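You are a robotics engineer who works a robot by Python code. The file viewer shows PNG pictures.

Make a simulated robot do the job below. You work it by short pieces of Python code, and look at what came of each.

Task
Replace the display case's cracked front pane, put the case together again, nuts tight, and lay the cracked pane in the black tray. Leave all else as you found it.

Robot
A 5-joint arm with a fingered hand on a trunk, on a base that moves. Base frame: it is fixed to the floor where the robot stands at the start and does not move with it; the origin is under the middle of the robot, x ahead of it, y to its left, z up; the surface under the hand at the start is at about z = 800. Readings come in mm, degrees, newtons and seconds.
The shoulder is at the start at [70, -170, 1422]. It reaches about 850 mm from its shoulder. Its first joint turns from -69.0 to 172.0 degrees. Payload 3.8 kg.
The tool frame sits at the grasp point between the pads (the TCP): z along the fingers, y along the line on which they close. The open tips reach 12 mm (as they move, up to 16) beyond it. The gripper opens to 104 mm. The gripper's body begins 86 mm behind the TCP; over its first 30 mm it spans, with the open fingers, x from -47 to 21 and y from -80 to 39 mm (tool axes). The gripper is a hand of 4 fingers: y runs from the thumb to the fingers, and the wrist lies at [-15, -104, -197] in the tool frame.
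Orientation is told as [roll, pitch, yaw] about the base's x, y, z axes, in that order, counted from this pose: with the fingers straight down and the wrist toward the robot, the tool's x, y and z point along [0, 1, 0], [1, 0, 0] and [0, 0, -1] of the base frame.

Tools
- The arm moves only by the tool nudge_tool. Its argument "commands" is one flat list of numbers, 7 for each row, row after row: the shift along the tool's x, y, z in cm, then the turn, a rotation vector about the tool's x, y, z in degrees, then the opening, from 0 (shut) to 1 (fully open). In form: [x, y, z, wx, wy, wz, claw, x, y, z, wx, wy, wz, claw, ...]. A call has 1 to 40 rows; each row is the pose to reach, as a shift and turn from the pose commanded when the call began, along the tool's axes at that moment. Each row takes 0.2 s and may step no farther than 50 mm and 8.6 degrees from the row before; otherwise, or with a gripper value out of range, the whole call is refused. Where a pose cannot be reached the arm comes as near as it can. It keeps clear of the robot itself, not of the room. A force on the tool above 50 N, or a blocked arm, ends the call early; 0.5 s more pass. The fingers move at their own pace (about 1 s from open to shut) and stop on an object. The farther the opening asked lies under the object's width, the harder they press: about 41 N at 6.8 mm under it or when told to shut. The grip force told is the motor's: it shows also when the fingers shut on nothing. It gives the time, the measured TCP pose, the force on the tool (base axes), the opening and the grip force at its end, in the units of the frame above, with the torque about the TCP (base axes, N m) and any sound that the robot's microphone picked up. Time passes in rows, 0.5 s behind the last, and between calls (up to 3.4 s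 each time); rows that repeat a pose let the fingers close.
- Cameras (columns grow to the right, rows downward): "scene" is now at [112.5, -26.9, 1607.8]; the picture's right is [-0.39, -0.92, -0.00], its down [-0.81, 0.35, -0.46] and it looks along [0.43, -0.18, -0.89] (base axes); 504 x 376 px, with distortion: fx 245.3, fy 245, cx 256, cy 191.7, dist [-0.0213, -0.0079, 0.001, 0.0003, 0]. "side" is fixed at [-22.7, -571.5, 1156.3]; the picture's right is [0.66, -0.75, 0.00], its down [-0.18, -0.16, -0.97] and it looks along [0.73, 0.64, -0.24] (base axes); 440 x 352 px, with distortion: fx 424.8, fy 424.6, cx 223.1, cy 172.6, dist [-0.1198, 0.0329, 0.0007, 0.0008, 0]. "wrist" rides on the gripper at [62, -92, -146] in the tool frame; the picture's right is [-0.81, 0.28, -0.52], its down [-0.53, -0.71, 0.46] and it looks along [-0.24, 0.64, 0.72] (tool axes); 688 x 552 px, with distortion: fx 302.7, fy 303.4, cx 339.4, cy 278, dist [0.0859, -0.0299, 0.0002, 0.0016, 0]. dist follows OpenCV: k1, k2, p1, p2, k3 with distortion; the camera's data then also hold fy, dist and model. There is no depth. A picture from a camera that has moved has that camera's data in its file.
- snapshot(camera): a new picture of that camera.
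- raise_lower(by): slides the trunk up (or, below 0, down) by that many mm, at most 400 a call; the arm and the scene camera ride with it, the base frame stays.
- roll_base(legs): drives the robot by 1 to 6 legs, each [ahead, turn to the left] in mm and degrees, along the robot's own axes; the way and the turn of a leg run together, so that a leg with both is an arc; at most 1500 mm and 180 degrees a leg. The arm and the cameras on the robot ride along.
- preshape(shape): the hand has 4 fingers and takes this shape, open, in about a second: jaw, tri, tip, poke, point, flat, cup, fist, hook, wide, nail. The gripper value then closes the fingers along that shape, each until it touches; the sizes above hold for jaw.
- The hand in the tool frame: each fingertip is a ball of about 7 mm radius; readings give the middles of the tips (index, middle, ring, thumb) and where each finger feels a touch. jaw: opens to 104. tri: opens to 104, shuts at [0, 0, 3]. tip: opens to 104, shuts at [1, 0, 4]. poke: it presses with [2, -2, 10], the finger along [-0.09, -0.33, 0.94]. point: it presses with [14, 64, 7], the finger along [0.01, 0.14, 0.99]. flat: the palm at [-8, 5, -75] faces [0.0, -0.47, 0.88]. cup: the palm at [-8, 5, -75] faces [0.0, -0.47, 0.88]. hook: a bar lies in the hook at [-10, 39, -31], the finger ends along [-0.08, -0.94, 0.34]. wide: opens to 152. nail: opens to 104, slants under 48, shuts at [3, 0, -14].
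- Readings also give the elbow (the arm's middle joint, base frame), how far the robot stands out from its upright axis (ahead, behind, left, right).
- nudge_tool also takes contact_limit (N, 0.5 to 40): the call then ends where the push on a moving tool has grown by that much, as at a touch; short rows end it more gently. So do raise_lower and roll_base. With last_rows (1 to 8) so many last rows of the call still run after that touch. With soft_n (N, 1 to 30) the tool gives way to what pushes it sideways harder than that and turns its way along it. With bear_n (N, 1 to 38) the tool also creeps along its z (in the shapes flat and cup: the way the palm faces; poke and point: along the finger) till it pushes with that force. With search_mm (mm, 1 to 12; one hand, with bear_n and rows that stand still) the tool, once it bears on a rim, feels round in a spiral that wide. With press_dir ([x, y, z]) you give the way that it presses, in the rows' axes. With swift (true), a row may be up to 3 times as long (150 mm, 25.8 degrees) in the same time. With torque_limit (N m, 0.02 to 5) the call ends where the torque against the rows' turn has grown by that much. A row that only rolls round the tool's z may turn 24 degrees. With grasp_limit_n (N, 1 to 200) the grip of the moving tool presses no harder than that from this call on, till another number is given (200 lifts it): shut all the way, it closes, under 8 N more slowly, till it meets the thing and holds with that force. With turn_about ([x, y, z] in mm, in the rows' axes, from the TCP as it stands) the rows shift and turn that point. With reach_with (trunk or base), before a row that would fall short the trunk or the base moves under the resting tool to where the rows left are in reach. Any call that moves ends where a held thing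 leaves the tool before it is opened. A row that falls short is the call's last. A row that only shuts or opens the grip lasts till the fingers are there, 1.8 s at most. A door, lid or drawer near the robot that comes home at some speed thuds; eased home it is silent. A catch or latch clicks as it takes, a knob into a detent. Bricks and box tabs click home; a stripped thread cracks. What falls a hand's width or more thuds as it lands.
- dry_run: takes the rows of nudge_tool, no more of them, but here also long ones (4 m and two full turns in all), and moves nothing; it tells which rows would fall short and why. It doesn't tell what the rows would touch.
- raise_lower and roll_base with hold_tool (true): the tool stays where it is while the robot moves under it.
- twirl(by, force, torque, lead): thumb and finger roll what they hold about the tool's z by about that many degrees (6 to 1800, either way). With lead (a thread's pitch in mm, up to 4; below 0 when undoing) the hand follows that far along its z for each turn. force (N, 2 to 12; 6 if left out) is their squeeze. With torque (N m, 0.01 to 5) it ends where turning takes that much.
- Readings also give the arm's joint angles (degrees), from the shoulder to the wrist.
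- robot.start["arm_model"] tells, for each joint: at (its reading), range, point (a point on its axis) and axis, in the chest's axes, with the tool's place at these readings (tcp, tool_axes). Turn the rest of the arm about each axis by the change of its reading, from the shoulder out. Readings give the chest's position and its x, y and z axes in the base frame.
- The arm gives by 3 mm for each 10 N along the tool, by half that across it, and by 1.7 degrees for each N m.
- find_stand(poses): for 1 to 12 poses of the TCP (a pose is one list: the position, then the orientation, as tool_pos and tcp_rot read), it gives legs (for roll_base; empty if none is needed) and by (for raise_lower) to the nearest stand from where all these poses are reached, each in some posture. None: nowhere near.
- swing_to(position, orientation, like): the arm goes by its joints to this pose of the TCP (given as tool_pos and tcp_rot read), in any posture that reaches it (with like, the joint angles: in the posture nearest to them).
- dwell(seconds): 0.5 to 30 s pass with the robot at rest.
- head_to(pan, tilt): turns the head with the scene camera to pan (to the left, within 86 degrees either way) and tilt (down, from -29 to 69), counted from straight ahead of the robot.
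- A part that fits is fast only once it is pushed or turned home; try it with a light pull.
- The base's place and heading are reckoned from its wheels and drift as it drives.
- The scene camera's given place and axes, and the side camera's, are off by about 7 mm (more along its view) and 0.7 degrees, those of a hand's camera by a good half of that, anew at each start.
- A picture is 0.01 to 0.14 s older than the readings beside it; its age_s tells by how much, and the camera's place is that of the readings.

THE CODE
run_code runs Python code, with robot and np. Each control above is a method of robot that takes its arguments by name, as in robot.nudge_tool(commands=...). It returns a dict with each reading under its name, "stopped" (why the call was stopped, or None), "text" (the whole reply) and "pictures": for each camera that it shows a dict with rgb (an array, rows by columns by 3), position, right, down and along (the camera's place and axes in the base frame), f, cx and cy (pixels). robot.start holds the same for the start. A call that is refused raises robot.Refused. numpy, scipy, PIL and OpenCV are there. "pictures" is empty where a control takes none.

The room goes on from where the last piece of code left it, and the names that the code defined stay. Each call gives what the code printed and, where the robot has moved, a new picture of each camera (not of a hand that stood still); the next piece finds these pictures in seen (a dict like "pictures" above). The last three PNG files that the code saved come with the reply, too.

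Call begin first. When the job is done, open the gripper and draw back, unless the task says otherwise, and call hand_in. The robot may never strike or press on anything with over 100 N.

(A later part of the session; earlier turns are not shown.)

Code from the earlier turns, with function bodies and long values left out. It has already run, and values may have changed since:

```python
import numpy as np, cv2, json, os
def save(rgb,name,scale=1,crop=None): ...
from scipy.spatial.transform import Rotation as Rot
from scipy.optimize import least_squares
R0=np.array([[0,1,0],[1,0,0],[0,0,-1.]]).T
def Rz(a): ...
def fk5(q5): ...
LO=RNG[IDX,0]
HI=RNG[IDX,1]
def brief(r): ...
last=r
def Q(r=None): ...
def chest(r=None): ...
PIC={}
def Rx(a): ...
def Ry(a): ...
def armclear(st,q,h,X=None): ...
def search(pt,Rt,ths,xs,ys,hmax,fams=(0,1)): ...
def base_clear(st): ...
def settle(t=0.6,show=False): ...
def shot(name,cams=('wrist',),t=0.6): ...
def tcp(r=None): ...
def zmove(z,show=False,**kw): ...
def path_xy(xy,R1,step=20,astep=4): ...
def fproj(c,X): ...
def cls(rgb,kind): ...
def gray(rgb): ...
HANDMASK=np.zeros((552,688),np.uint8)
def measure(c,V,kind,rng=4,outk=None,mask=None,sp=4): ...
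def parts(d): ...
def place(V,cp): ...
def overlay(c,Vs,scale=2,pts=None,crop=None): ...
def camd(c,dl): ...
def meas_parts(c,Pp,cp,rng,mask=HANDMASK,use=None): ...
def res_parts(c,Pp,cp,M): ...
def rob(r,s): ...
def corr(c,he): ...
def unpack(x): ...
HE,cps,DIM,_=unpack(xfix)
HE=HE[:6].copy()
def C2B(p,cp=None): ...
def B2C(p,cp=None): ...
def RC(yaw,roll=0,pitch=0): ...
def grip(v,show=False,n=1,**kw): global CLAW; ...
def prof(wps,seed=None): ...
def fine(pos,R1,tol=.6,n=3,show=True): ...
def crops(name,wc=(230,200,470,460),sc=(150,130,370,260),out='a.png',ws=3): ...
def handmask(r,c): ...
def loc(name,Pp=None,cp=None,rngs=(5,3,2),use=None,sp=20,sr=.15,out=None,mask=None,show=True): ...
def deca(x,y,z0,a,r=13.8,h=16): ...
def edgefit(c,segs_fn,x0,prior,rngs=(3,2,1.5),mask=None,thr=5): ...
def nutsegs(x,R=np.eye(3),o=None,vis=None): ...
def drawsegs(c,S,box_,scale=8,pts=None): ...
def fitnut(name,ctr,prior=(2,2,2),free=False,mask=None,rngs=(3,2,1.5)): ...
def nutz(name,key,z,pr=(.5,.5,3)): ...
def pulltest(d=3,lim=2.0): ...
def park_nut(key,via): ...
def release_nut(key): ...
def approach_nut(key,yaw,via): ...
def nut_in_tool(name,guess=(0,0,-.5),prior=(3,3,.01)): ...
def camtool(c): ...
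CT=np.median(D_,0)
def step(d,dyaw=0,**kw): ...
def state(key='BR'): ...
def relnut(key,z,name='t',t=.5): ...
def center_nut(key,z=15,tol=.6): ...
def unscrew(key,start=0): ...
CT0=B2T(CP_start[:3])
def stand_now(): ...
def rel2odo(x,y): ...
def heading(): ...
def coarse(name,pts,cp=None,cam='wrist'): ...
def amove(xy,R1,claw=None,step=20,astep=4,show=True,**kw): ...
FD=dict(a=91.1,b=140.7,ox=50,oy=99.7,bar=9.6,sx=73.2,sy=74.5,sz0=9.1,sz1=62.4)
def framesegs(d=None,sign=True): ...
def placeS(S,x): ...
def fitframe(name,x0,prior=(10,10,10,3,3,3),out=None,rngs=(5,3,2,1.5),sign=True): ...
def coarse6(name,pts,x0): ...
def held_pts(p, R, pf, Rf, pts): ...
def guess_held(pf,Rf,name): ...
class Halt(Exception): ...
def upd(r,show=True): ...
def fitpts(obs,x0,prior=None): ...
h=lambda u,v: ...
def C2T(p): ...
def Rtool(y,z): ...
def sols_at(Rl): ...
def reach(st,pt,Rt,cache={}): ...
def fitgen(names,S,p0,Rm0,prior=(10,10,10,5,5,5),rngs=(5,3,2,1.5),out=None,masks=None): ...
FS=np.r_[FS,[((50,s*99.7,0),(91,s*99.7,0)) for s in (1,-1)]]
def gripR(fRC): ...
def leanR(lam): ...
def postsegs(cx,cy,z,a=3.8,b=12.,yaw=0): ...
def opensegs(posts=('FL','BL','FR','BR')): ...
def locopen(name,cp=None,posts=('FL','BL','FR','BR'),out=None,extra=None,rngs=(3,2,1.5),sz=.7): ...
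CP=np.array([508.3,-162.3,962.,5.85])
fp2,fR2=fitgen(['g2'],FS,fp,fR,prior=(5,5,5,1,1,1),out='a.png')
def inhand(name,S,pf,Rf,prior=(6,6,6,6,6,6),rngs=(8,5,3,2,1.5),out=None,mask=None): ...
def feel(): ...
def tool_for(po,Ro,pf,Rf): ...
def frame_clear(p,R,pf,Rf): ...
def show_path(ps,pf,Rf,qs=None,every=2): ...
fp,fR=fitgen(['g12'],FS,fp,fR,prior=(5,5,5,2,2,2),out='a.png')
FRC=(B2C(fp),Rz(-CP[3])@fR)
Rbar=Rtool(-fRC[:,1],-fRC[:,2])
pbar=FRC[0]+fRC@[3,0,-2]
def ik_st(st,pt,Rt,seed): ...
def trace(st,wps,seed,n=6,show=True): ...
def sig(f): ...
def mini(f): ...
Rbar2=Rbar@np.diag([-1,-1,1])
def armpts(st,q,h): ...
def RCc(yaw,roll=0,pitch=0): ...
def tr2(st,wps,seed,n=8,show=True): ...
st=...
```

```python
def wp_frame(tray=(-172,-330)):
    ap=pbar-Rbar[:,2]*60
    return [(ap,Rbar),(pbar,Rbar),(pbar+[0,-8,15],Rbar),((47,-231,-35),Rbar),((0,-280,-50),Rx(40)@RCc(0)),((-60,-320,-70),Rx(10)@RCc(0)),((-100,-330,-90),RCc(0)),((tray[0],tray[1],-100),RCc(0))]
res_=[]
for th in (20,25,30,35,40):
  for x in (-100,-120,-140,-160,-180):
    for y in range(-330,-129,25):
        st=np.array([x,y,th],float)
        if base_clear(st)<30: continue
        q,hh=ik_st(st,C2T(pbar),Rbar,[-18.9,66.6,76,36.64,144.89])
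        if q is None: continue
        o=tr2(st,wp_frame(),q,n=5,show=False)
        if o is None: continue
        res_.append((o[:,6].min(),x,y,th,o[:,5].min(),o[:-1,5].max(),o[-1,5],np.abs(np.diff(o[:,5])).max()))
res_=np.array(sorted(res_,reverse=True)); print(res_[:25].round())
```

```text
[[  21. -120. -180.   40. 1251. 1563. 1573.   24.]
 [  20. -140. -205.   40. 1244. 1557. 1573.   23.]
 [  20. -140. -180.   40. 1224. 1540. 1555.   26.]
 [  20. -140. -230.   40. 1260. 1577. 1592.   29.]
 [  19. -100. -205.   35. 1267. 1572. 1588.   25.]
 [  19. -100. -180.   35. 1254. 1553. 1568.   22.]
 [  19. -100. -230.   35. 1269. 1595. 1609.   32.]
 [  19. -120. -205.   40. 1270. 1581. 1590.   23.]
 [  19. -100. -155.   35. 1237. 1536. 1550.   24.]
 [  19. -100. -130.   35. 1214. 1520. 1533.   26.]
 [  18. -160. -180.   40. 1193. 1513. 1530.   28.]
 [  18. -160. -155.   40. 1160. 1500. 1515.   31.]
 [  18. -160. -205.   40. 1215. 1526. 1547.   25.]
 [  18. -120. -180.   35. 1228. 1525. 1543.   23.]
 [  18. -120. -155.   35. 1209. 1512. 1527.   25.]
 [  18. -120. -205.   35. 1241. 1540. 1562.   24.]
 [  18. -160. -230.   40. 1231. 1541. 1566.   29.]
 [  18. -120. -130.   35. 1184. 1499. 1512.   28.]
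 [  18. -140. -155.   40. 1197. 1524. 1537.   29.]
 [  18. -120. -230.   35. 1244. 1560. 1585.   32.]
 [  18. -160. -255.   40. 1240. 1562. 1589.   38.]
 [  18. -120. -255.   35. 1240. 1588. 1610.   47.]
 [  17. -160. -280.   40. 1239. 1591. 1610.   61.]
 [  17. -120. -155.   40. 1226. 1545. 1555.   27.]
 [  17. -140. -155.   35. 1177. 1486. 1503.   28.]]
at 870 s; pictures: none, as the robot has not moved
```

```python
m_=res_[(res_[:,6]<1495)]; print(m_[:15].round())
for st in ([-140,-180,30.],[-160,-180,35.]):
    st=np.array(st); q,hh=ik_st(st,C2T(pbar),Rbar,[-18.9,66.6,76,36.64,144.89]); print(st,base_clear(st))
    tr2(st,wp_frame(),q)
```

```text
[[  17. -140. -130.   35. 1147. 1476. 1491.   31.]
 [  16. -120. -130.   30. 1153. 1460. 1475.   29.]
 [  16. -120. -155.   30. 1173. 1466. 1482.   26.]
 [  16. -160. -155.   35. 1139. 1461. 1477.   31.]
 [  16. -120. -180.   30. 1187. 1470. 1489.   25.]
 [  16. -160. -180.   35. 1162. 1465. 1484.   28.]
 [  15. -160. -205.   35. 1179. 1468. 1491.   26.]
 [  15. -100. -130.   25. 1140. 1441. 1454.   29.]
 [  15. -100. -155.   25. 1154. 1443. 1458.   27.]
 [  15. -140. -155.   30. 1135. 1442. 1457.   29.]
 [  15. -100. -180.   25. 1152. 1442. 1460.   26.]
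 [  15. -140. -180.   30. 1151. 1442. 1460.   27.]
 [  15. -140. -130.   30. 1110. 1438. 1452.   32.]
 [  14. -100. -205.   25. 1146. 1439. 1460.   25.]
 [  14. -140. -205.   30. 1151. 1440. 1461.   26.]]
[-140. -180.   30.] 102.41669750802296
   [  45. -219.  -54.] h 1151 q [-16.  73.  53.  58. 152.] mg 20 el [-317. -346.   83.] wr [ -65. -413.  -30.]
   [  47. -161.  -65.] h 1152 q [-17.  71.  65.  47. 150.] mg 22 el [-323. -346.   75.] wr [ -63. -354.  -42.]
   [  47. -169.  -50.] h 1167 q [-17.  71.  64.  48. 150.] mg 22 el [-322. -346.   91.] wr [ -63. -362.  -27.]
   [  47 -231  -35] h 1159 q [-16.  74.  51.  60. 153.] mg 19 el [-314. -347.   97.] wr [ -63. -425.  -12.]
   [   0 -280  -50] h 1289 q [-40.  80.  62.  37. 128.] mg 26 el [-325. -363.  263.] wr [-104. -418.   91.]
   [ -60 -320  -70] h 1372 q [-51.  78.  78.   2. 108.] mg 15 el [-344. -371.  343.] wr [-164. -369.  122.]
   [-100 -330  -90] h 1386 q [-51.  72.  84. -12.  96.] mg 15 el [-372. -377.  335.] wr [-204. -345.  107.]
   [-172 -330 -100] h 1460 q [-42.  52.  76.  -8.  74.] mg 24 el [-450. -357.  323.] wr [-276. -345.   97.]
[-160. -180.   35.] 116.00224006275323
   [  45. -219.  -54.] h 1162 q [-15.  71.  42.  65. 151.] mg 21 el [-306. -315.   85.] wr [ -65. -413.  -30.]
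   [  47. -161.  -65.] h 1178 q [-16.  68.  54.  53. 148.] mg 24 el [-315. -314.   85.] wr [ -63. -354.  -42.]
   [  47. -169.  -50.] h 1191 q [-16.  68.  52.  55. 148.] mg 24 el [-314. -314.   99.] wr [ -63. -362.  -27.]
   [  47 -231  -35] h 1167 q [-14.  72.  39.  67. 152.] mg 20 el [-303. -316.   97.] wr [ -63. -425.  -12.]
   [   0 -280  -50] h 1298 q [-39.  77.  53.  42. 128.] mg 27 el [-323. -338.  257.] wr [-104. -418.   91.]
   [ -60 -320  -70] h 1385 q [-50.  74.  70.   6. 108.] mg 16 el [-346. -350.  340.] wr [-164. -369.  122.]
   [-100 -330  -90] h 1404 q [-50.  68.  76.  -8.  95.] mg 16 el [-375. -355.  335.] wr [-204. -345.  107.]
   [-172 -330 -100] h 1484 q [-39.  48.  65.  -2.  74.] mg 27 el [-444. -328.  327.] wr [-276. -345.   97.]
at 870 s; pictures: none, as the robot has not moved
```

```python
def plan_base(st1,st0=None,back=None):
    st0=stand_now() if st0 is None else np.array(st0,float); st1=np.array(st1,float)
    d=st1[:2]-st0[:2]; L_=np.linalg.norm(d); a=np.degrees(np.arctan2(d[1],d[0]))
    opts=[]
    for s_,aa in ((1,a),(-1,a+180)):
        t1=(aa-st0[2]+180)%360-180; t2=(st1[2]-aa+180)%360-180
        opts.append((abs(t1)+abs(t2),s_,t1,t2))
    _,s_,t1,t2=min(opts) if back is None else opts[1 if back else 0]
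    legs=[[0,t1],[s_*L_,0],[0,t2]]
    sts=[st0+[0,0,t1*u] for u in np.linspace(0,1,12)]+[np.r_[st0[:2]+d*u,st0[2]+t1] for u in np.linspace(0,1,20)]+[np.r_[st1[:2],st0[2]+t1+t2*u] for u in np.linspace(0,1,12)]
    return legs,sts
def check_base(sts,q=None,h=None):
    q=Q() if q is None else q; h=chest()[0][2] if h is None else h
    bc=min(base_clear(s) for s in sts); ac=np.min([armclear(s,q,h) for s in sts],0)
    ap=[armpts(s,q,h) for s in sts]; xm=max(max(a[k][0] for k in a) for a in ap)
    print('base clear',round(bc),'arm-sheet',ac.round(),'max C x',round(xm),'low z',round(min(ap[0][k][2] for k in ap[0])))
    return bc,ac.min(),xm
def base_to(st1,back=None,go=True):
    legs,sts=plan_base(st1,back=back); print('legs',np.round(legs,1).tolist())
    bc,ac,xm=check_base(sts)
    if not go: return
    assert bc>20 and ac>40 and xm<160
    legs=[[float(a),float(b)] for a,b in legs if abs(a)>0.5 or abs(b)>0.1]
    r=upd(robot.roll_base(legs=legs)); settle(1.0); print('stand',stand_now())
upd(robot.raise_lower(by=130),False); settle()
base_to([-140,-180,30])
shot('b1',('wrist','scene')); save(PIC['b1']['wrist']['rgb'],'w.png',1.5); print(B2C(tcp()[0]))
```

```text
legs [[0.0, 44.8], [245.0, 0.0], [0.0, -58.5]]
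base clear 43 arm-sheet [421. 302. 180. 269. 122.] max C x 67 low z 239
t 879.9 pos [560.2, -239.6, 1202.0] rot [-0.8, 11.7, 79.8] F [0.8, -0.5, 0.8] w 36.8 g 0.1 q [-53.5, 134.1, 75.2, 39.1, 94.1] h 1471.2 base [-120.4, -183.0, 34.6]  
stand [-143.27 -182.68   28.77]
[ 43.46 -82.13 239.18]
at 881 s; pictures: scene, wrist, side, w.png
```

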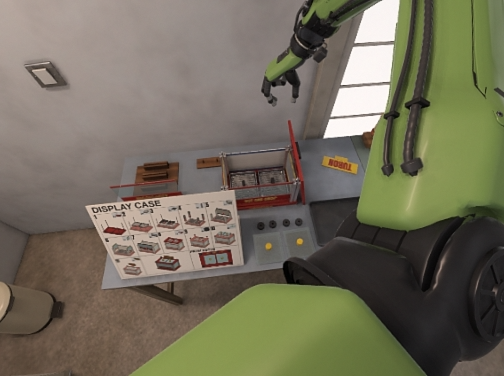

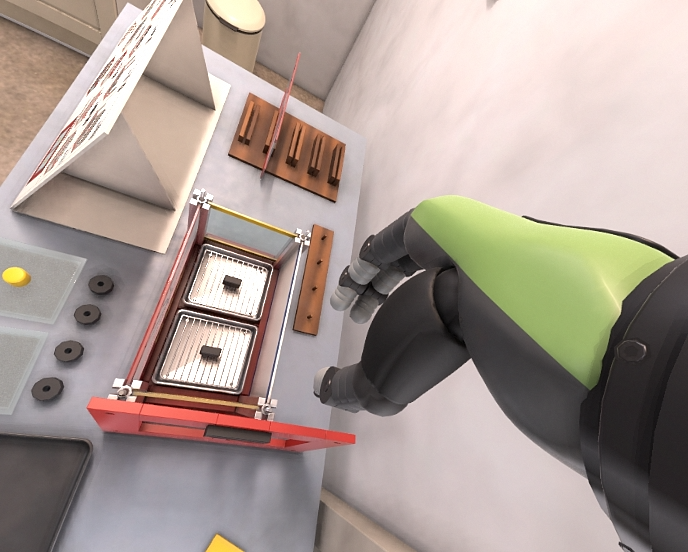

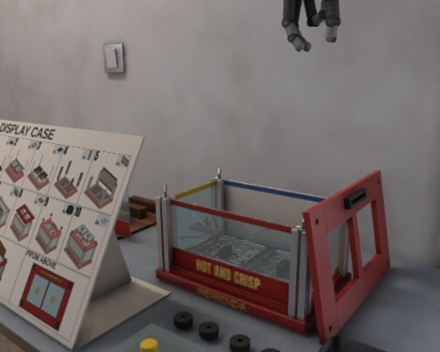

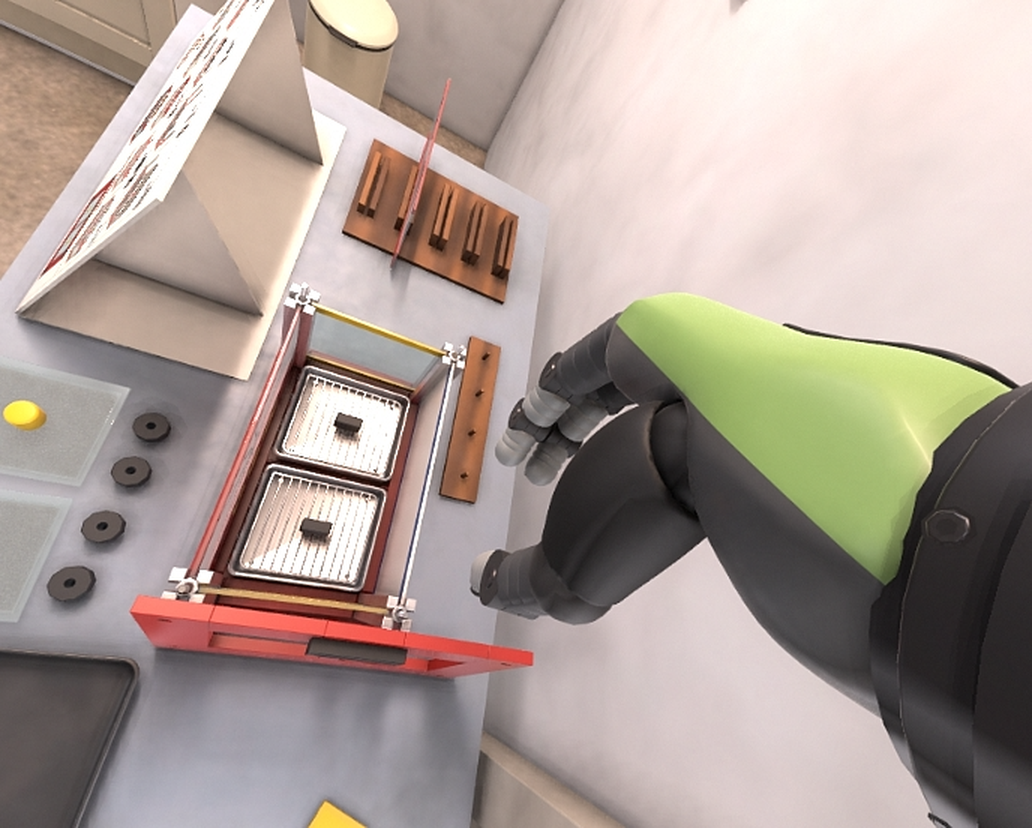

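```python
def coarse_posts(name,uvs,z=-11.2):
    c=corr(PIC[name]['wrist'],HE)
    P_={'FL':(-74.8,124.6),'BL':(74.8,124.6),'FR':(-74.8,-124.6),'BR':(74.8,-124.6)}
    X=np.array([[*P_[k],z] for k in uvs]); U=np.array(list(uvs.values()),float)
    f=lambda x:(fproj(c,np.array([C2B(p,[x[0],x[1],CP[2],x[2]]) for p in X]))-U).ravel()
    s=least_squares(f,[CP[0],CP[1],CP[3]]); print('coarse',s.x,'res',s.fun.round(1))
    return np.array([s.x[0],s.x[1],CP[2],s.x[2]])
cp=coarse_posts('b1',{'FL':(202,198),'BL':(303,237),'FR':(125,391),'BR':(266,408)})
cp=locopen('b1',cp,out='o.png'); print(CP,cp)
```

```text
coarse [ 507.62 -164.35    5.83] res [ 0.1  0.3  0.1 -0.4 -0.2 -0.   0.1  0. ]
b1 open case pose [ 507.02 -165.28  962.32    5.84] med 0.22 84
[ 508.3  -162.3   962.      5.85] [ 507.02 -165.28  962.32    5.84]
at 881 s; pictures: o.png
```

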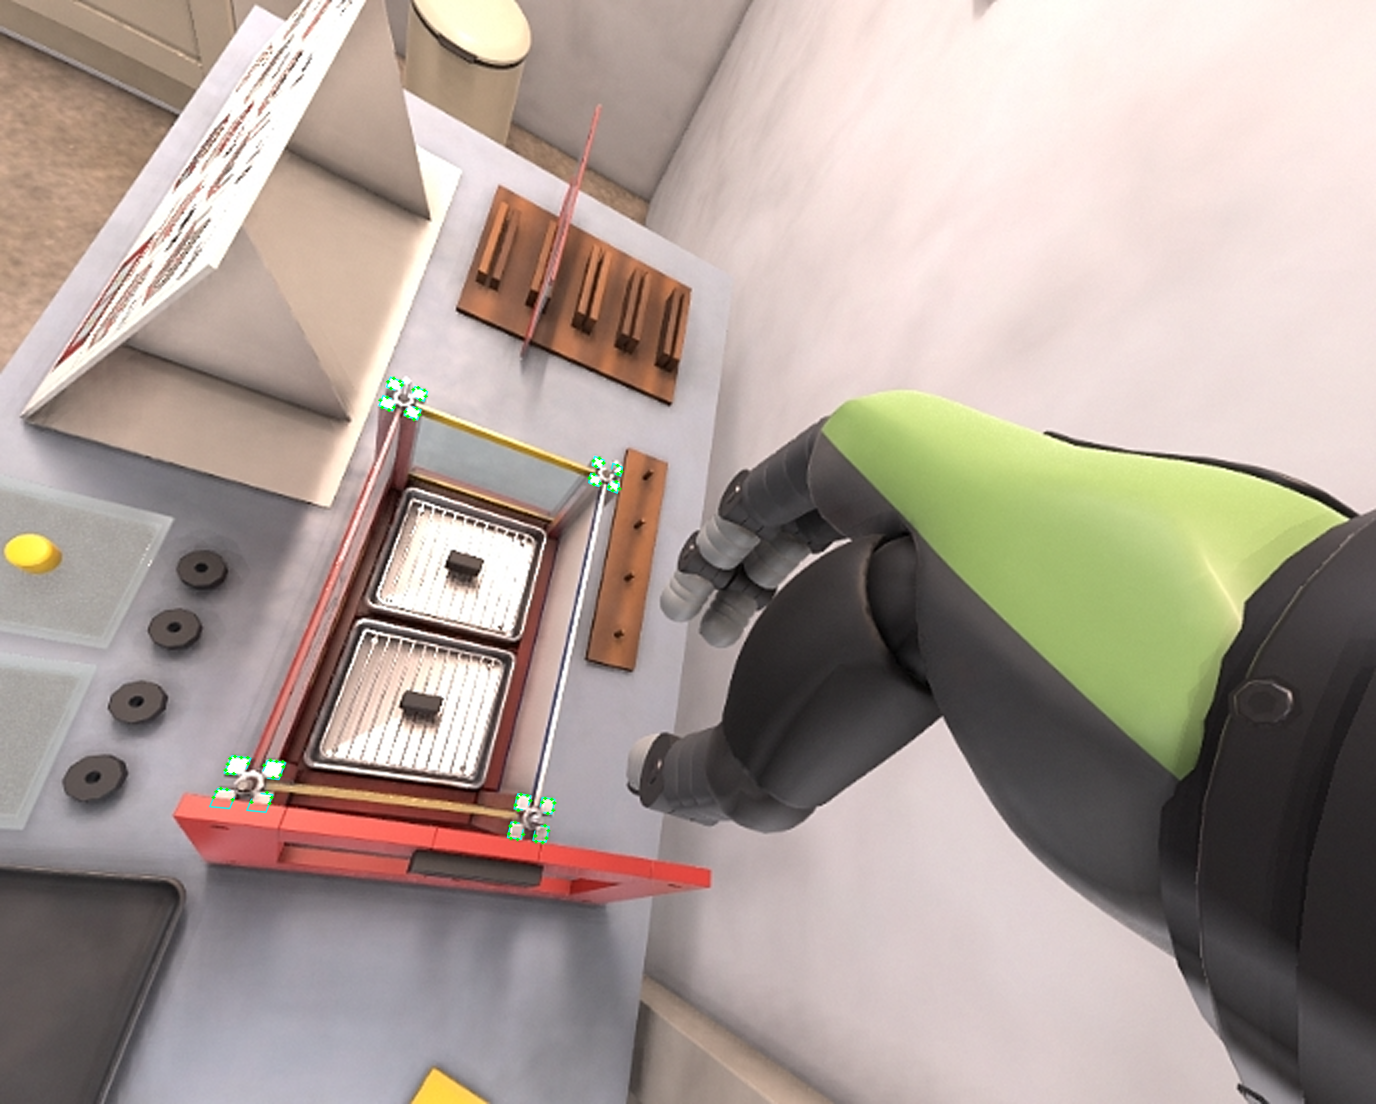

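```python
CP=np.array([cp[0],cp[1],962.1,cp[3]])
def RB(Rc): return Rz(CP[3])@Rc      # C-frame rotation -> odometry
def R2C(Rb): return Rz(-CP[3])@Rb
def nowC():
    p,R=tcp(); return B2C(p),R2C(R)
def plan(wps,n=8):
    p,R=nowC(); return tr2(stand_now(),[(p,R)]+wps,Q(),n=n)
o=plan([((-20,-200,200),RCc(40)),((-100,-330,0),RCc(0)),((-60,-330,0),Rx(10)@RCc(0)),((0,-300,-20),Rx(40)@RCc(0)),((40,-270,-30),Rbar),(pbar-Rbar[:,2]*60,Rbar),(pbar,Rbar)])
print(o[:,5].round(), o[:,6].min())
```

```text
[ 45. -79. 239.] h 1471 q [-54. 134.  75.  39.  94.] mg 12 el [-185. -182.  625.] wr [  40. -143.  453.]
   [ -20 -200  200] h 1565 q [-52. 100.  88.   9.  91.] mg 14 el [-265. -330.  616.] wr [ -90. -279.  397.]
   [-100 -330    0] h 1466 q [-52.  75.  86. -13.  98.] mg 14 el [-371. -381.  426.] wr [-204. -345.  197.]
   [ -60 -330    0] h 1433 q [-51.  80.  77.   3. 109.] mg 15 el [-346. -375.  412.] wr [-164. -379.  192.]
   [   0 -300  -20] h 1300 q [-40.  82.  59.  40. 129.] mg 26 el [-327. -367.  284.] wr [-104. -438.  121.]
   [  40 -270  -30] h 1128 q [-15.  77.  46.  67. 156.] mg 16 el [-316. -354.   86.] wr [ -70. -464.   -7.]
   [  45. -219.  -54.] h 1132 q [-16.  75.  56.  57. 153.] mg 19 el [-323. -354.   76.] wr [ -65. -413.  -30.]
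   [  47. -161.  -65.] h 1131 q [-17.  73.  68.  45. 152.] mg 20 el [-327. -353.   67.] wr [ -63. -354.  -42.]
[1471. 1490. 1506. 1519. 1530. 1540. 1549. 1557. 1565. 1556. 1545. 1534. 1521. 1508. 1495. 1480. 1466. 1462. 1459. 1455. 1451. 1447. 1442. 1438. 1433. 1421. 1408. 1394. 1378. 1360. 1342. 1322. 1300.
 1280. 1258. 1236. 1213. 1191. 1169. 1148. 1128. 1130. 1132. 1133. 1134. 1134. 1133. 1133. 1132. 1133. 1134. 1135. 1135. 1135. 1134. 1132. 1131.] 11.69980536592044
at 881 s; pictures: none, as the robot has not moved
```

```python
def mv(pc,Rc,**kw):
    r=amove(C2B(np.r_[pc[:2],0])[:2],RB(Rc),show=False,**kw); settle(0.5); p,R=nowC(); print('at',p.round(1),'q',Q().round(),'h',round(chest()[0][2]),'F',last['contact_force']); return r
CLAW=0.45
mv((-20,-200),RCc(40)); mv((-100,-330),RCc(0)); mv((-60,-330),Rx(10)@RCc(0)); mv((0,-300),Rx(40)@RCc(0)); mv((40,-270),Rbar)
zmove(C2B([0,0,60])[2]); settle(); print(nowC())
shot('g1',('wrist','scene','side')); save(PIC['g1']['wrist']['rgb'],'w.png',1.5)
```

```text
at [ -20.6 -198.3  106.7] q [-52. 100.  88.   8.  91.] h 1471 F [0.0, 0.6, -0.2]
at [ -99.8 -332.1    5. ] q [-52.  75.  85. -13.  98.] h 1471 F [0.4, 1.0, -0.1]
at [ -59.6 -328.2   38.1] q [-51.  80.  77.   3. 109.] h 1472 F [-0.2, -0.5, 0.6]
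at [   1.1 -298.1  151.6] q [-40.  83.  59.  40. 130.] h 1472 F [0.1, 0.4, -0.8]
at [  39.2 -272.7  310. ] q [-15.  77.  45.  67. 156.] h 1473 F [-0.4, 0.0, 0.0]
(array([  38.65, -271.07,   60.25]), array([[ 0.01,  1.  ,  0.03],
       [ 0.19, -0.03,  0.98],
       [ 0.98, -0.  , -0.19]]))
at 899 s; pictures: scene, wrist, side, w.png
```

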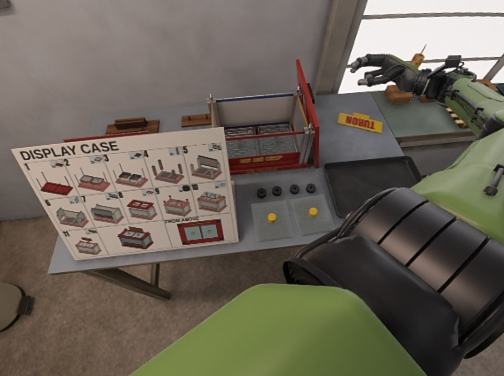

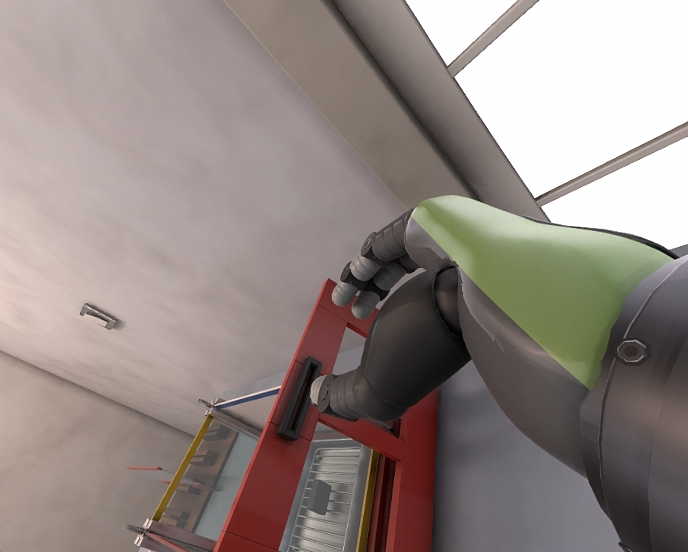

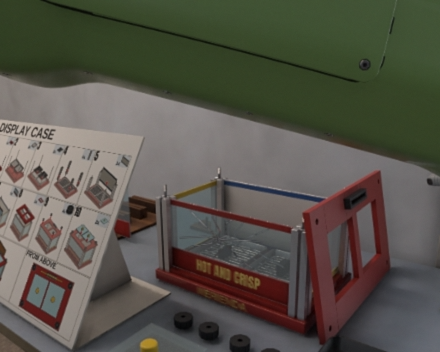

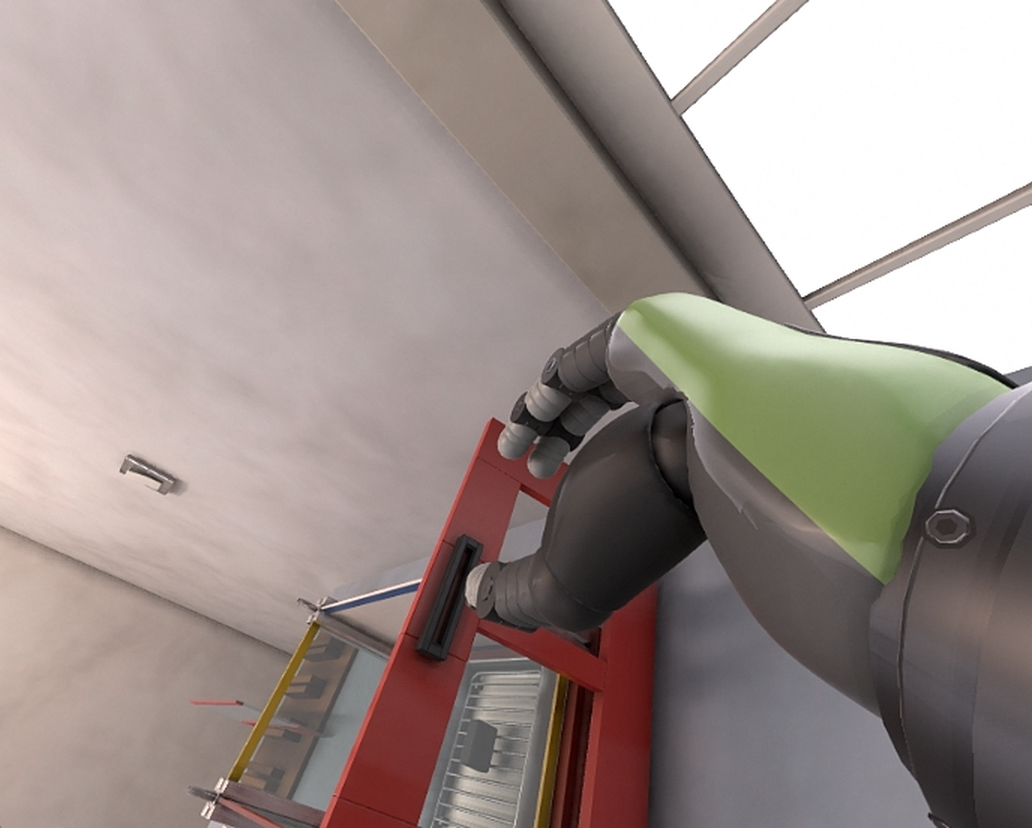

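```python
zmove(C2B([0,0,-40])[2],contact_limit=5); settle(); print(nowC()[0])
shot('g2',('wrist','scene'))
fp=C2B(FRC[0]); fR=RB(FRC[1])
print(FS.shape, np.round(FS,1).tolist())
print(HANDMASK.shape if hasattr(HANDMASK,'shape') else HANDMASK)
fp2,fR2=fitgen(['g1','g2'],FS,fp,fR,prior=(4,4,2,2,2,2),rngs=(4,3,2,1.5),out='o.png',masks=[handmask(PIC[k]['r'],corr(PIC[k]['wrist'],HE)) for k in ('g1','g2')])
print(B2C(fp2),R2C(fR2))
```

```text
[  39.33 -272.03  -39.54]
(16, 2, 3) [[[-91.1, -140.7, 0.0], [91.1, -140.7, 0.0]], [[91.1, -140.7, 0.0], [91.1, 140.7, 0.0]], [[91.1, 140.7, 0.0], [-91.1, 140.7, 0.0]], [[-91.1, 140.7, 0.0], [-91.1, -140.7, 0.0]], [[-50.0, 9.6, 0.0], [50.0, 9.6, 0.0]], [[50.0, 9.6, 0.0], [50.0, 99.7, 0.0]], [[50.0, 99.7, 0.0], [-50.0, 99.7, 0.0]], [[-50.0, 99.7, 0.0], [-50.0, 9.6, 0.0]], [[-50.0, -99.7, 0.0], [50.0, -99.7, 0.0]], [[50.0, -99.7, 0.0], [50.0, -9.6, 0.0]], [[50.0, -9.6, 0.0], [-50.0, -9.6, 0.0]], [[-50.0, -9.6, 0.0], [-50.0, -99.7, 0.0]], [[-91.1, 99.7, 0.0], [-50.0, 99.7, 0.0]], [[-91.1, -99.7, 0.0], [-50.0, -99.7, 0.0]], [[50.0, 99.7, 0.0], [91.0, 99.7, 0.0]], [[50.0, -99.7, 0.0], [91.0, -99.7, 0.0]]]
(552, 688)
Traceback (most recent call last):
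  File "code102", line 6, in <module>
    fp2,fR2=fitgen(['g1','g2'],FS,fp,fR,prior=(4,4,2,2,2,2),rngs=(4,3,2,1.5),out='o.png',masks=[handmask(PIC[k]['r'],corr(PIC[k]['wrist'],HE)) for k in ('g1','g2')])
            ~~~~~~^^^^^^^^^^^^^^^^^^^^^^^^^^^^^^^^^^^^^^^^^^^^^^^^^^^^^^^^^^^^^^^^^^^^^^^^^^^^^^^^^^^^^^^^^^^^^^^^^^^^^^^^^^^^^^^^^^^^^^^^^^^^^^^^^^^^^^^^^^^^^^^^^^^
  File "code72", line 9, in fitgen
    x,med,pts,sc=edgefit(c,put,np.zeros(6),np.array(prior,float),rngs,handmask(PIC[k]['r'],c) if masks is None else masks,thr=8); res.append(x); print(k,x,'med',round(med,2),len(pts))
                 ~~~~~~~^^^^^^^^^^^^^^^^^^^^^^^^^^^^^^^^^^^^^^^^^^^^^^^^^^^^^^^^^^^^^^^^^^^^^^^^^^^^^^^^^^^^^^^^^^^^^^^^^^^^^^^^
  File "code41", line 14, in edgefit
    if mask is not None: ok&=mask[np.clip(uv[:,1],0,H-1).astype(int),np.clip(uv[:,0],0,W_-1).astype(int)]==0
                             ~~~~^^^^^^^^^^^^^^^^^^^^^^^^^^^^^^^^^^^^^^^^^^^^^^^^^^^^^^^^^^^^^^^^^^^^^^^^
TypeError: list indices must be integers or slices, not tuple
at 907 s; pictures: scene, wrist, side
```

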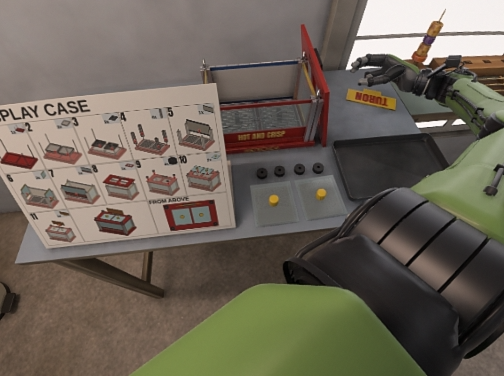

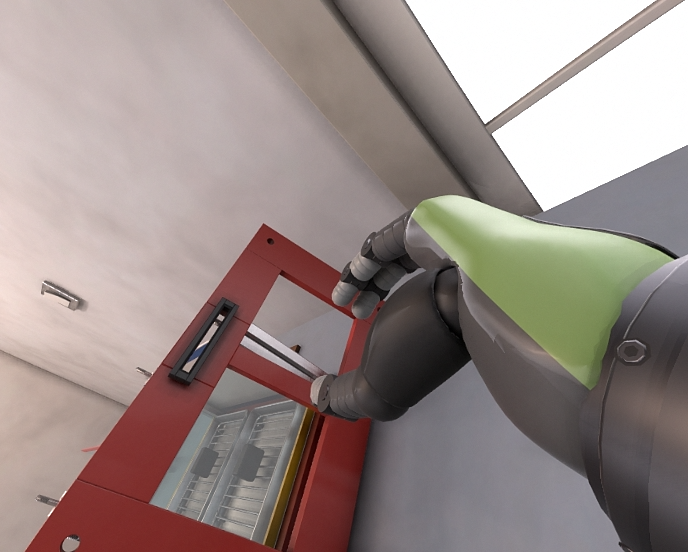

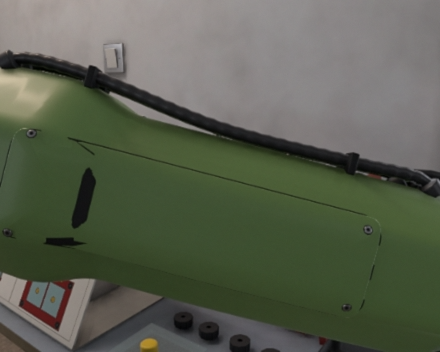

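```python
fp2,fR2=fitgen(['g1','g2'],FS,fp,fR,prior=(4,4,2,2,2,2),rngs=(4,3,2,1.5),out='o.png')
print(B2C(fp2),R2C(fR2))
```

```text
g1 [-0.19 -1.14 -2.85 -0.39  0.2   0.42] med 0.15 183
g2 [ 0.94  3.28 -2.95  5.46  0.12 -0.45] med 0.18 286
[  47.01 -162.06  -70.65] [[ 0.01 -1.   -0.03]
 [ 0.15  0.03 -0.99]
 [ 0.99  0.    0.15]]
at 907 s; pictures: o.png
```

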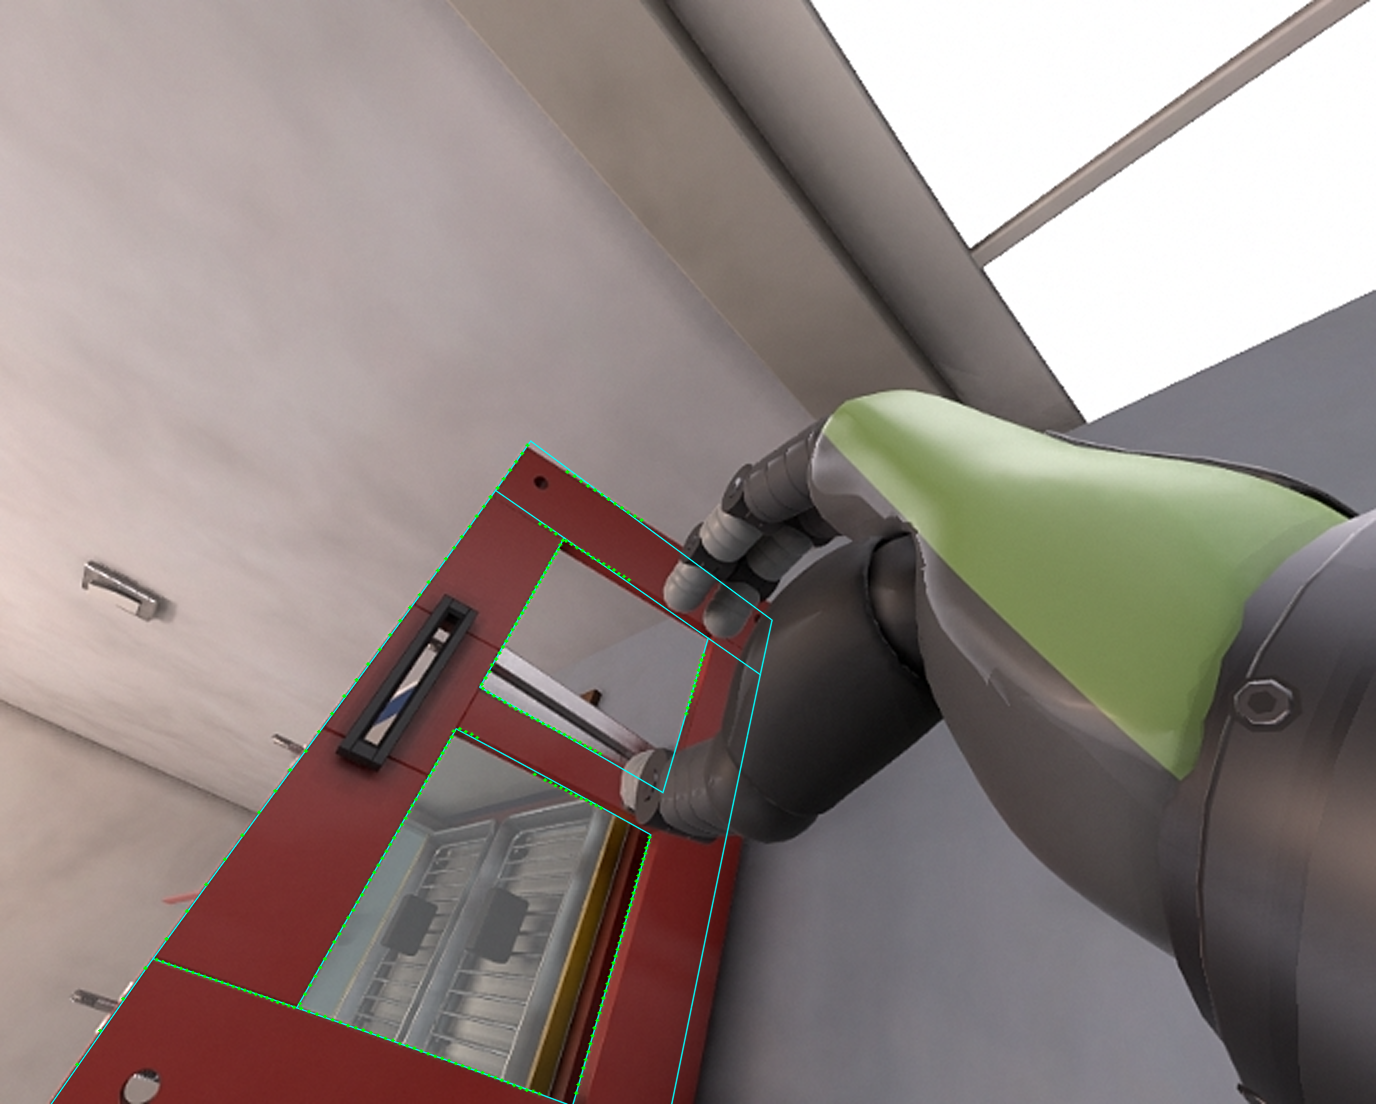

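```python
fp1,fR1=fitgen(['g1'],FS,fp,fR,prior=(4,4,2,2,2,2),rngs=(4,3,2,1.5))
fp2,fR2=fitgen(['g2'],FS,fp1,fR1,prior=(2,2,2,.7,1,1),rngs=(2.5,2,1.5),out='o.png')
print(B2C(fp1),B2C(fp2),R2C(fR2))
```

```text
g1 [-0.19 -1.14 -2.85 -0.39  0.2   0.42] med 0.15 183
g2 [ 1.5   0.09  0.58  0.7  -0.4  -0.38] med 0.24 314
[  46.22 -164.2   -70.6 ] [  47.72 -164.26  -70.02] [[ 0.   -1.   -0.03]
 [ 0.19  0.03 -0.98]
 [ 0.98 -0.    0.19]]
at 907 s; pictures: o.png
```

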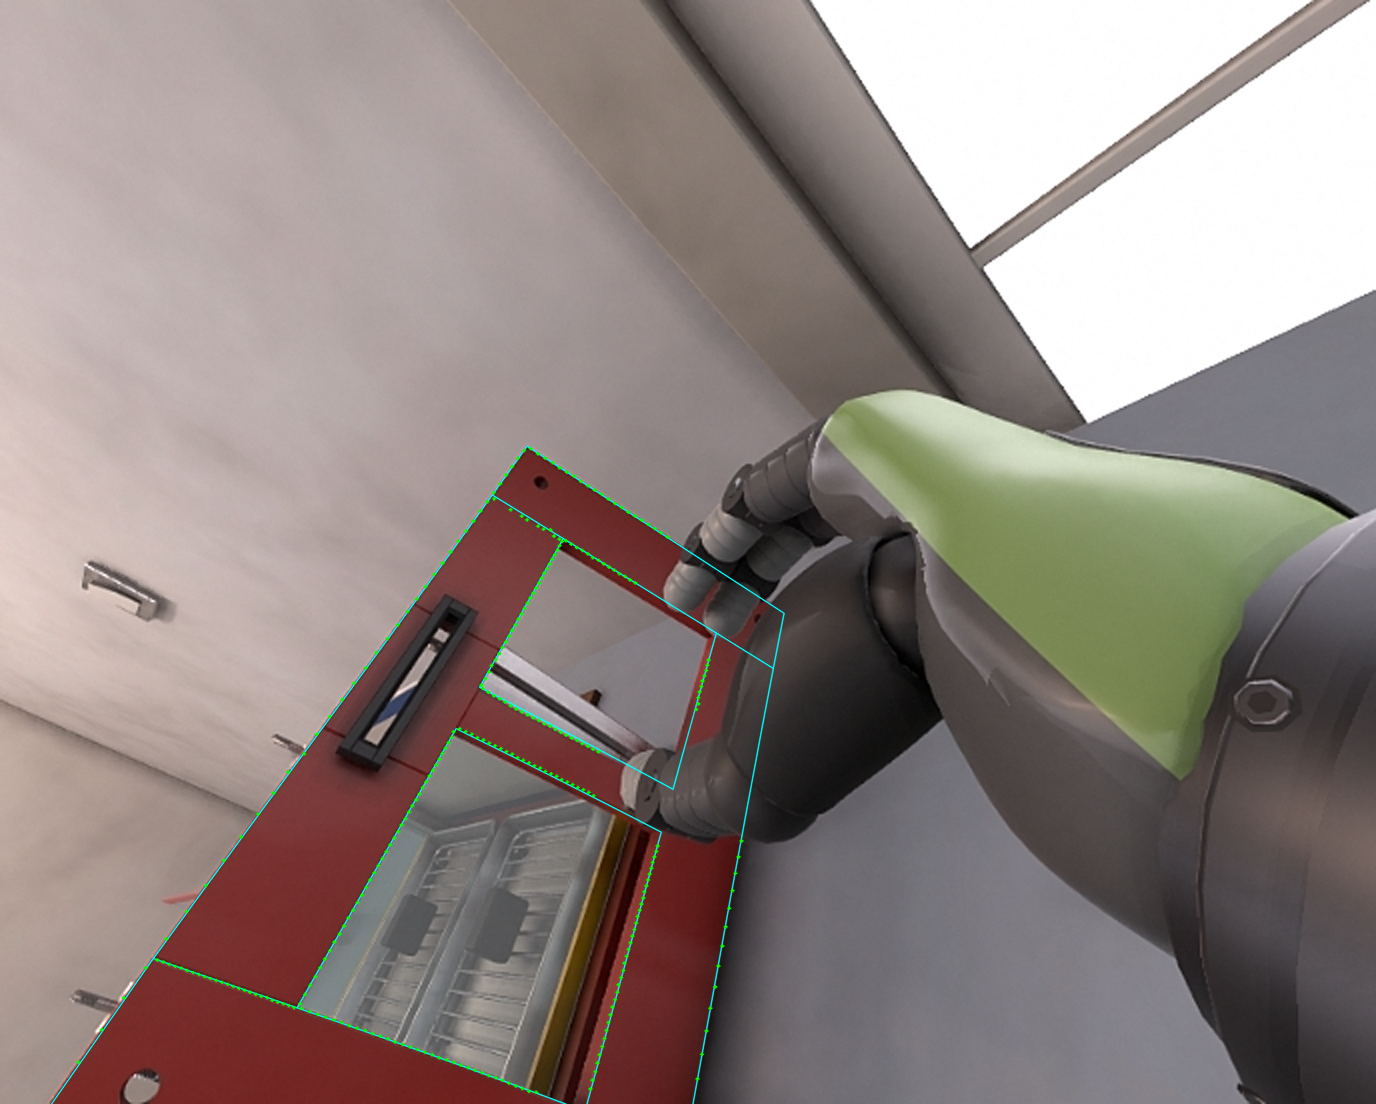

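```python
fp,fR=fp2,fR2
Rg=fR@np.diag([1,-1,-1]); pg=fp+fR@[0,0,-3.5]
ap=pg-Rg[:,2]*35
qs,ps=path_xy(ap[:2],Rg); print([B2C(p).round() for p,_ in ps])
zmove(tcp()[0][2]+(ap[2]-ps[-1][0][2]),contact_limit=5); settle()
amove(ap[:2],Rg,step=10,contact_limit=3); settle(); fine(ap,Rg)
shot('g3',('wrist','scene'))
fp3,fR3=fitgen(['g3'],FS,fp,fR,prior=(2,2,2,.7,1,1),rngs=(3,2,1.5),out='o.png')
print('TCP in frame',fR3.T@(tcp()[0]-fp3), Rot.from_matrix(fR3.T@tcp()[1]@np.diag([1,-1,-1])).as_rotvec(degrees=True))
```

```text
[array([  39., -272.,  -39.]), array([  41., -253.,  -52.]), array([  43., -234.,  -61.]), array([  45., -214.,  -66.]), array([  47., -195.,  -68.])]
t 912.4 pos [573.7, -355.5, 895.4] rot [79.4, -0.3, 4.3] F [-0.2, -0.1, 0.7] w 44.9 g 0.1 q [-15.7, 73.7, 60.6, 52.4, 152.3] h 1123.4 base [-120.4, -183.1, 34.6]  
C [  47.29 -195.22  -63.55] err [0.4  0.02 0.58] rot err [ 0.2  -0.29  0.18]
g3 [-0.84  1.44 -0.57  0.04  0.02  0.34] med 0.27 231
TCP in frame [ 1.22 -1.16 33.22] [-0.22 -0.13  0.28]
at 918 s; pictures: scene, wrist, side, o.png
```

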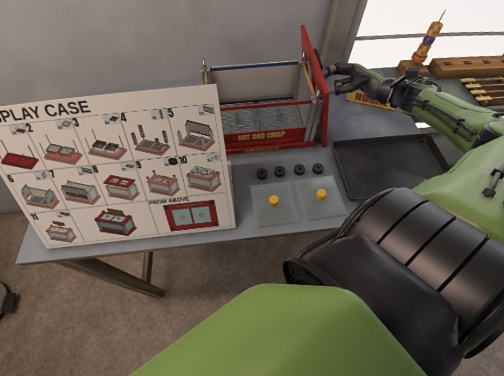

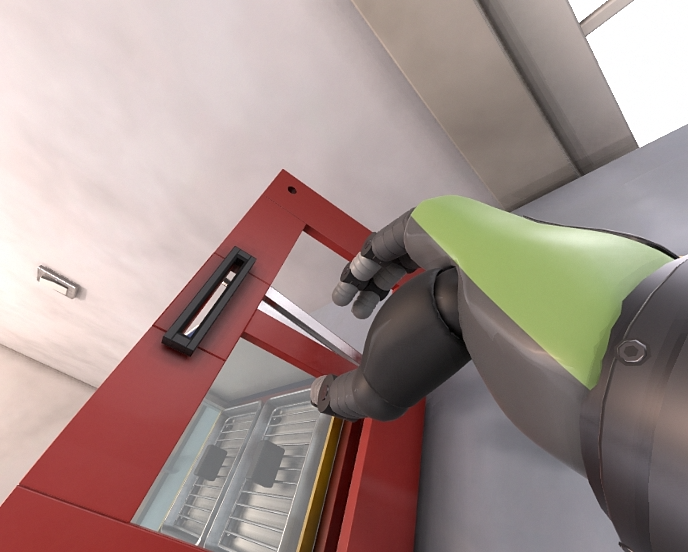

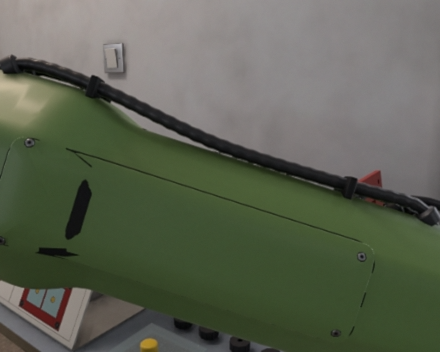

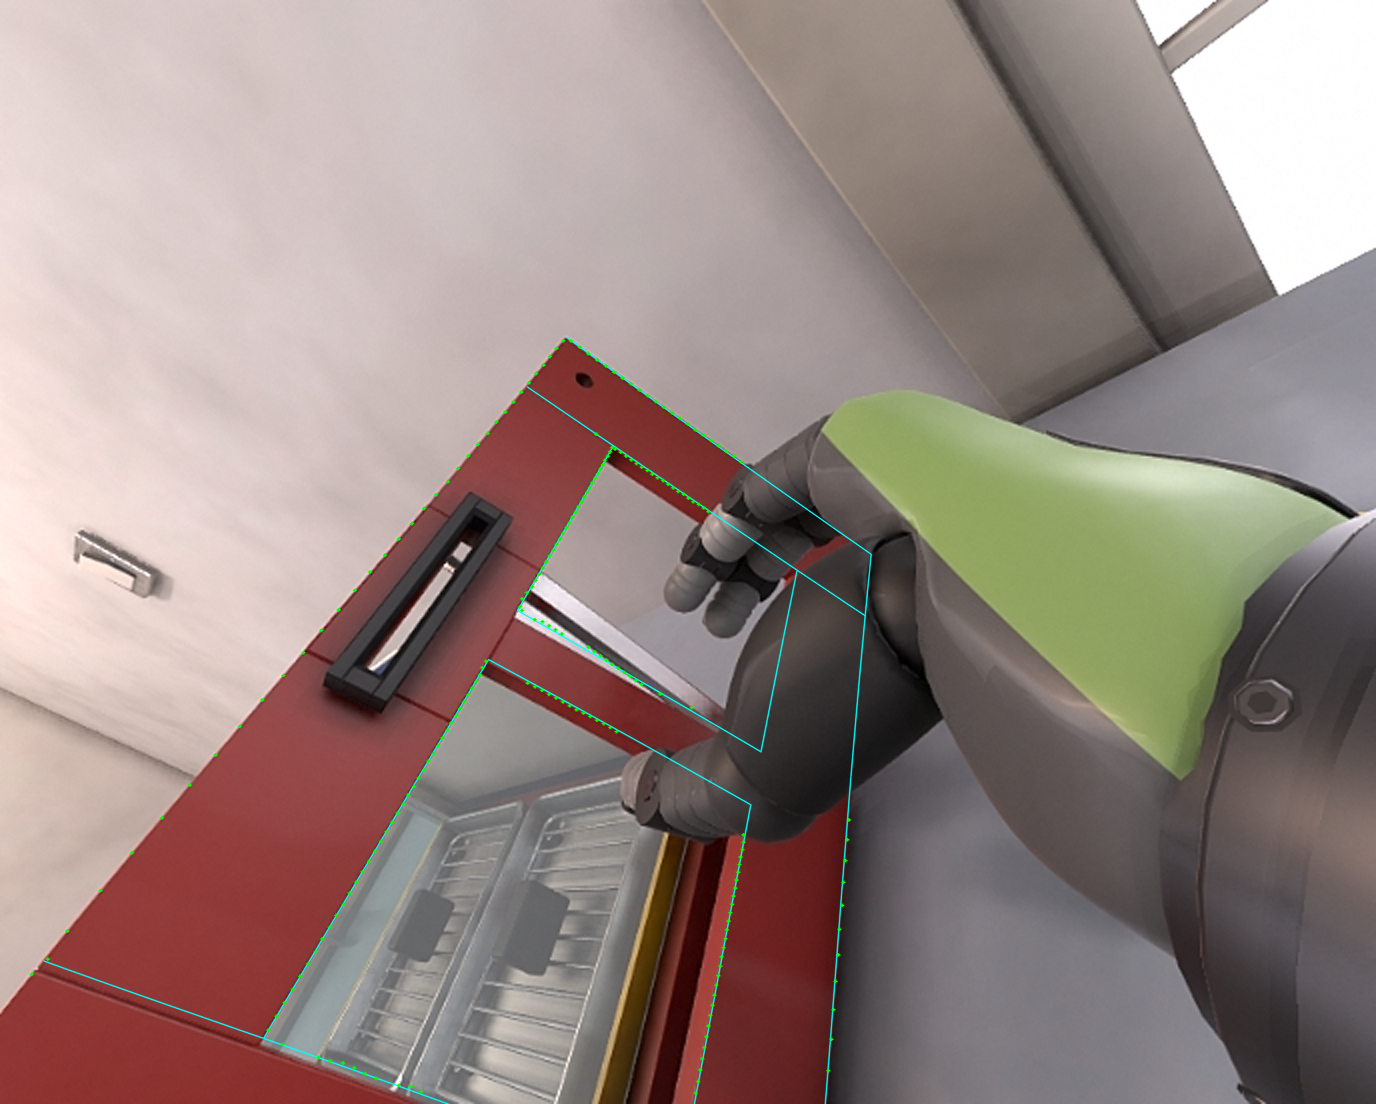

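```python
fp=(fp+fp3)/2; fR=fR3
Rg=fR@np.diag([1,-1,-1]); pg=fp+fR@[0.5,0,-2.8]
amove(pg[:2],Rg,step=6,contact_limit=2); settle(); fine(pg,Rg)
shot('g4',('wrist',)); print('F0',last['mean force'])
F0=np.array(last['mean force'])
grip(0.0,grasp_limit_n=15); settle(1.0); brief(last); feel()
shot('g5',('wrist','scene'))
print(last['mean force'],last['moment'])
a=PIC['g4']['wrist']['rgb'][200:480,200:480]; b=PIC['g5']['wrist']['rgb'][200:480,200:480]
save(np.hstack([a,b]),'a.png',2.5)
```

```text
t 920.2 pos [568.7, -320.6, 894.8] rot [78.9, 0.3, 4.5] F [0.1, -0.3, 0.4] w 44.9 g 0.0 q [-16.6, 73.4, 68.2, 44.9, 151.9] h 1129.2 base [-120.4, -183.1, 34.6]  
C [  47.25 -161.    -70.5 ] err [-0.15 -0.35 -0.16] rot err [-0.26 -0.13 -0.07]
F0 [0.1, -0.22, 0.04]
t 928.7 pos [569.8, -321.3, 891.1] rot [79.0, -0.2, 4.5] F [0.4, 0.0, 0.7] w 14.4 g 15.2 q [-16.3, 73.5, 67.9, 45.3, 151.8] h 1121.8 base [-120.4, -183.1, 34.6]  
F [-0.54, -0.17, -0.12] M [-0.02, 0.01, 0.01] w 14.4 g 15.2 touch [[8.8, 8.1, 3.4], [-8.9, 7.9, 4.0], None, [-0.3, -10.5, 2.8]]
[-0.46, 0.2, -0.16] [0.0, 0.02, -0.02]
at 929 s; pictures: scene, wrist, side, a.png
```

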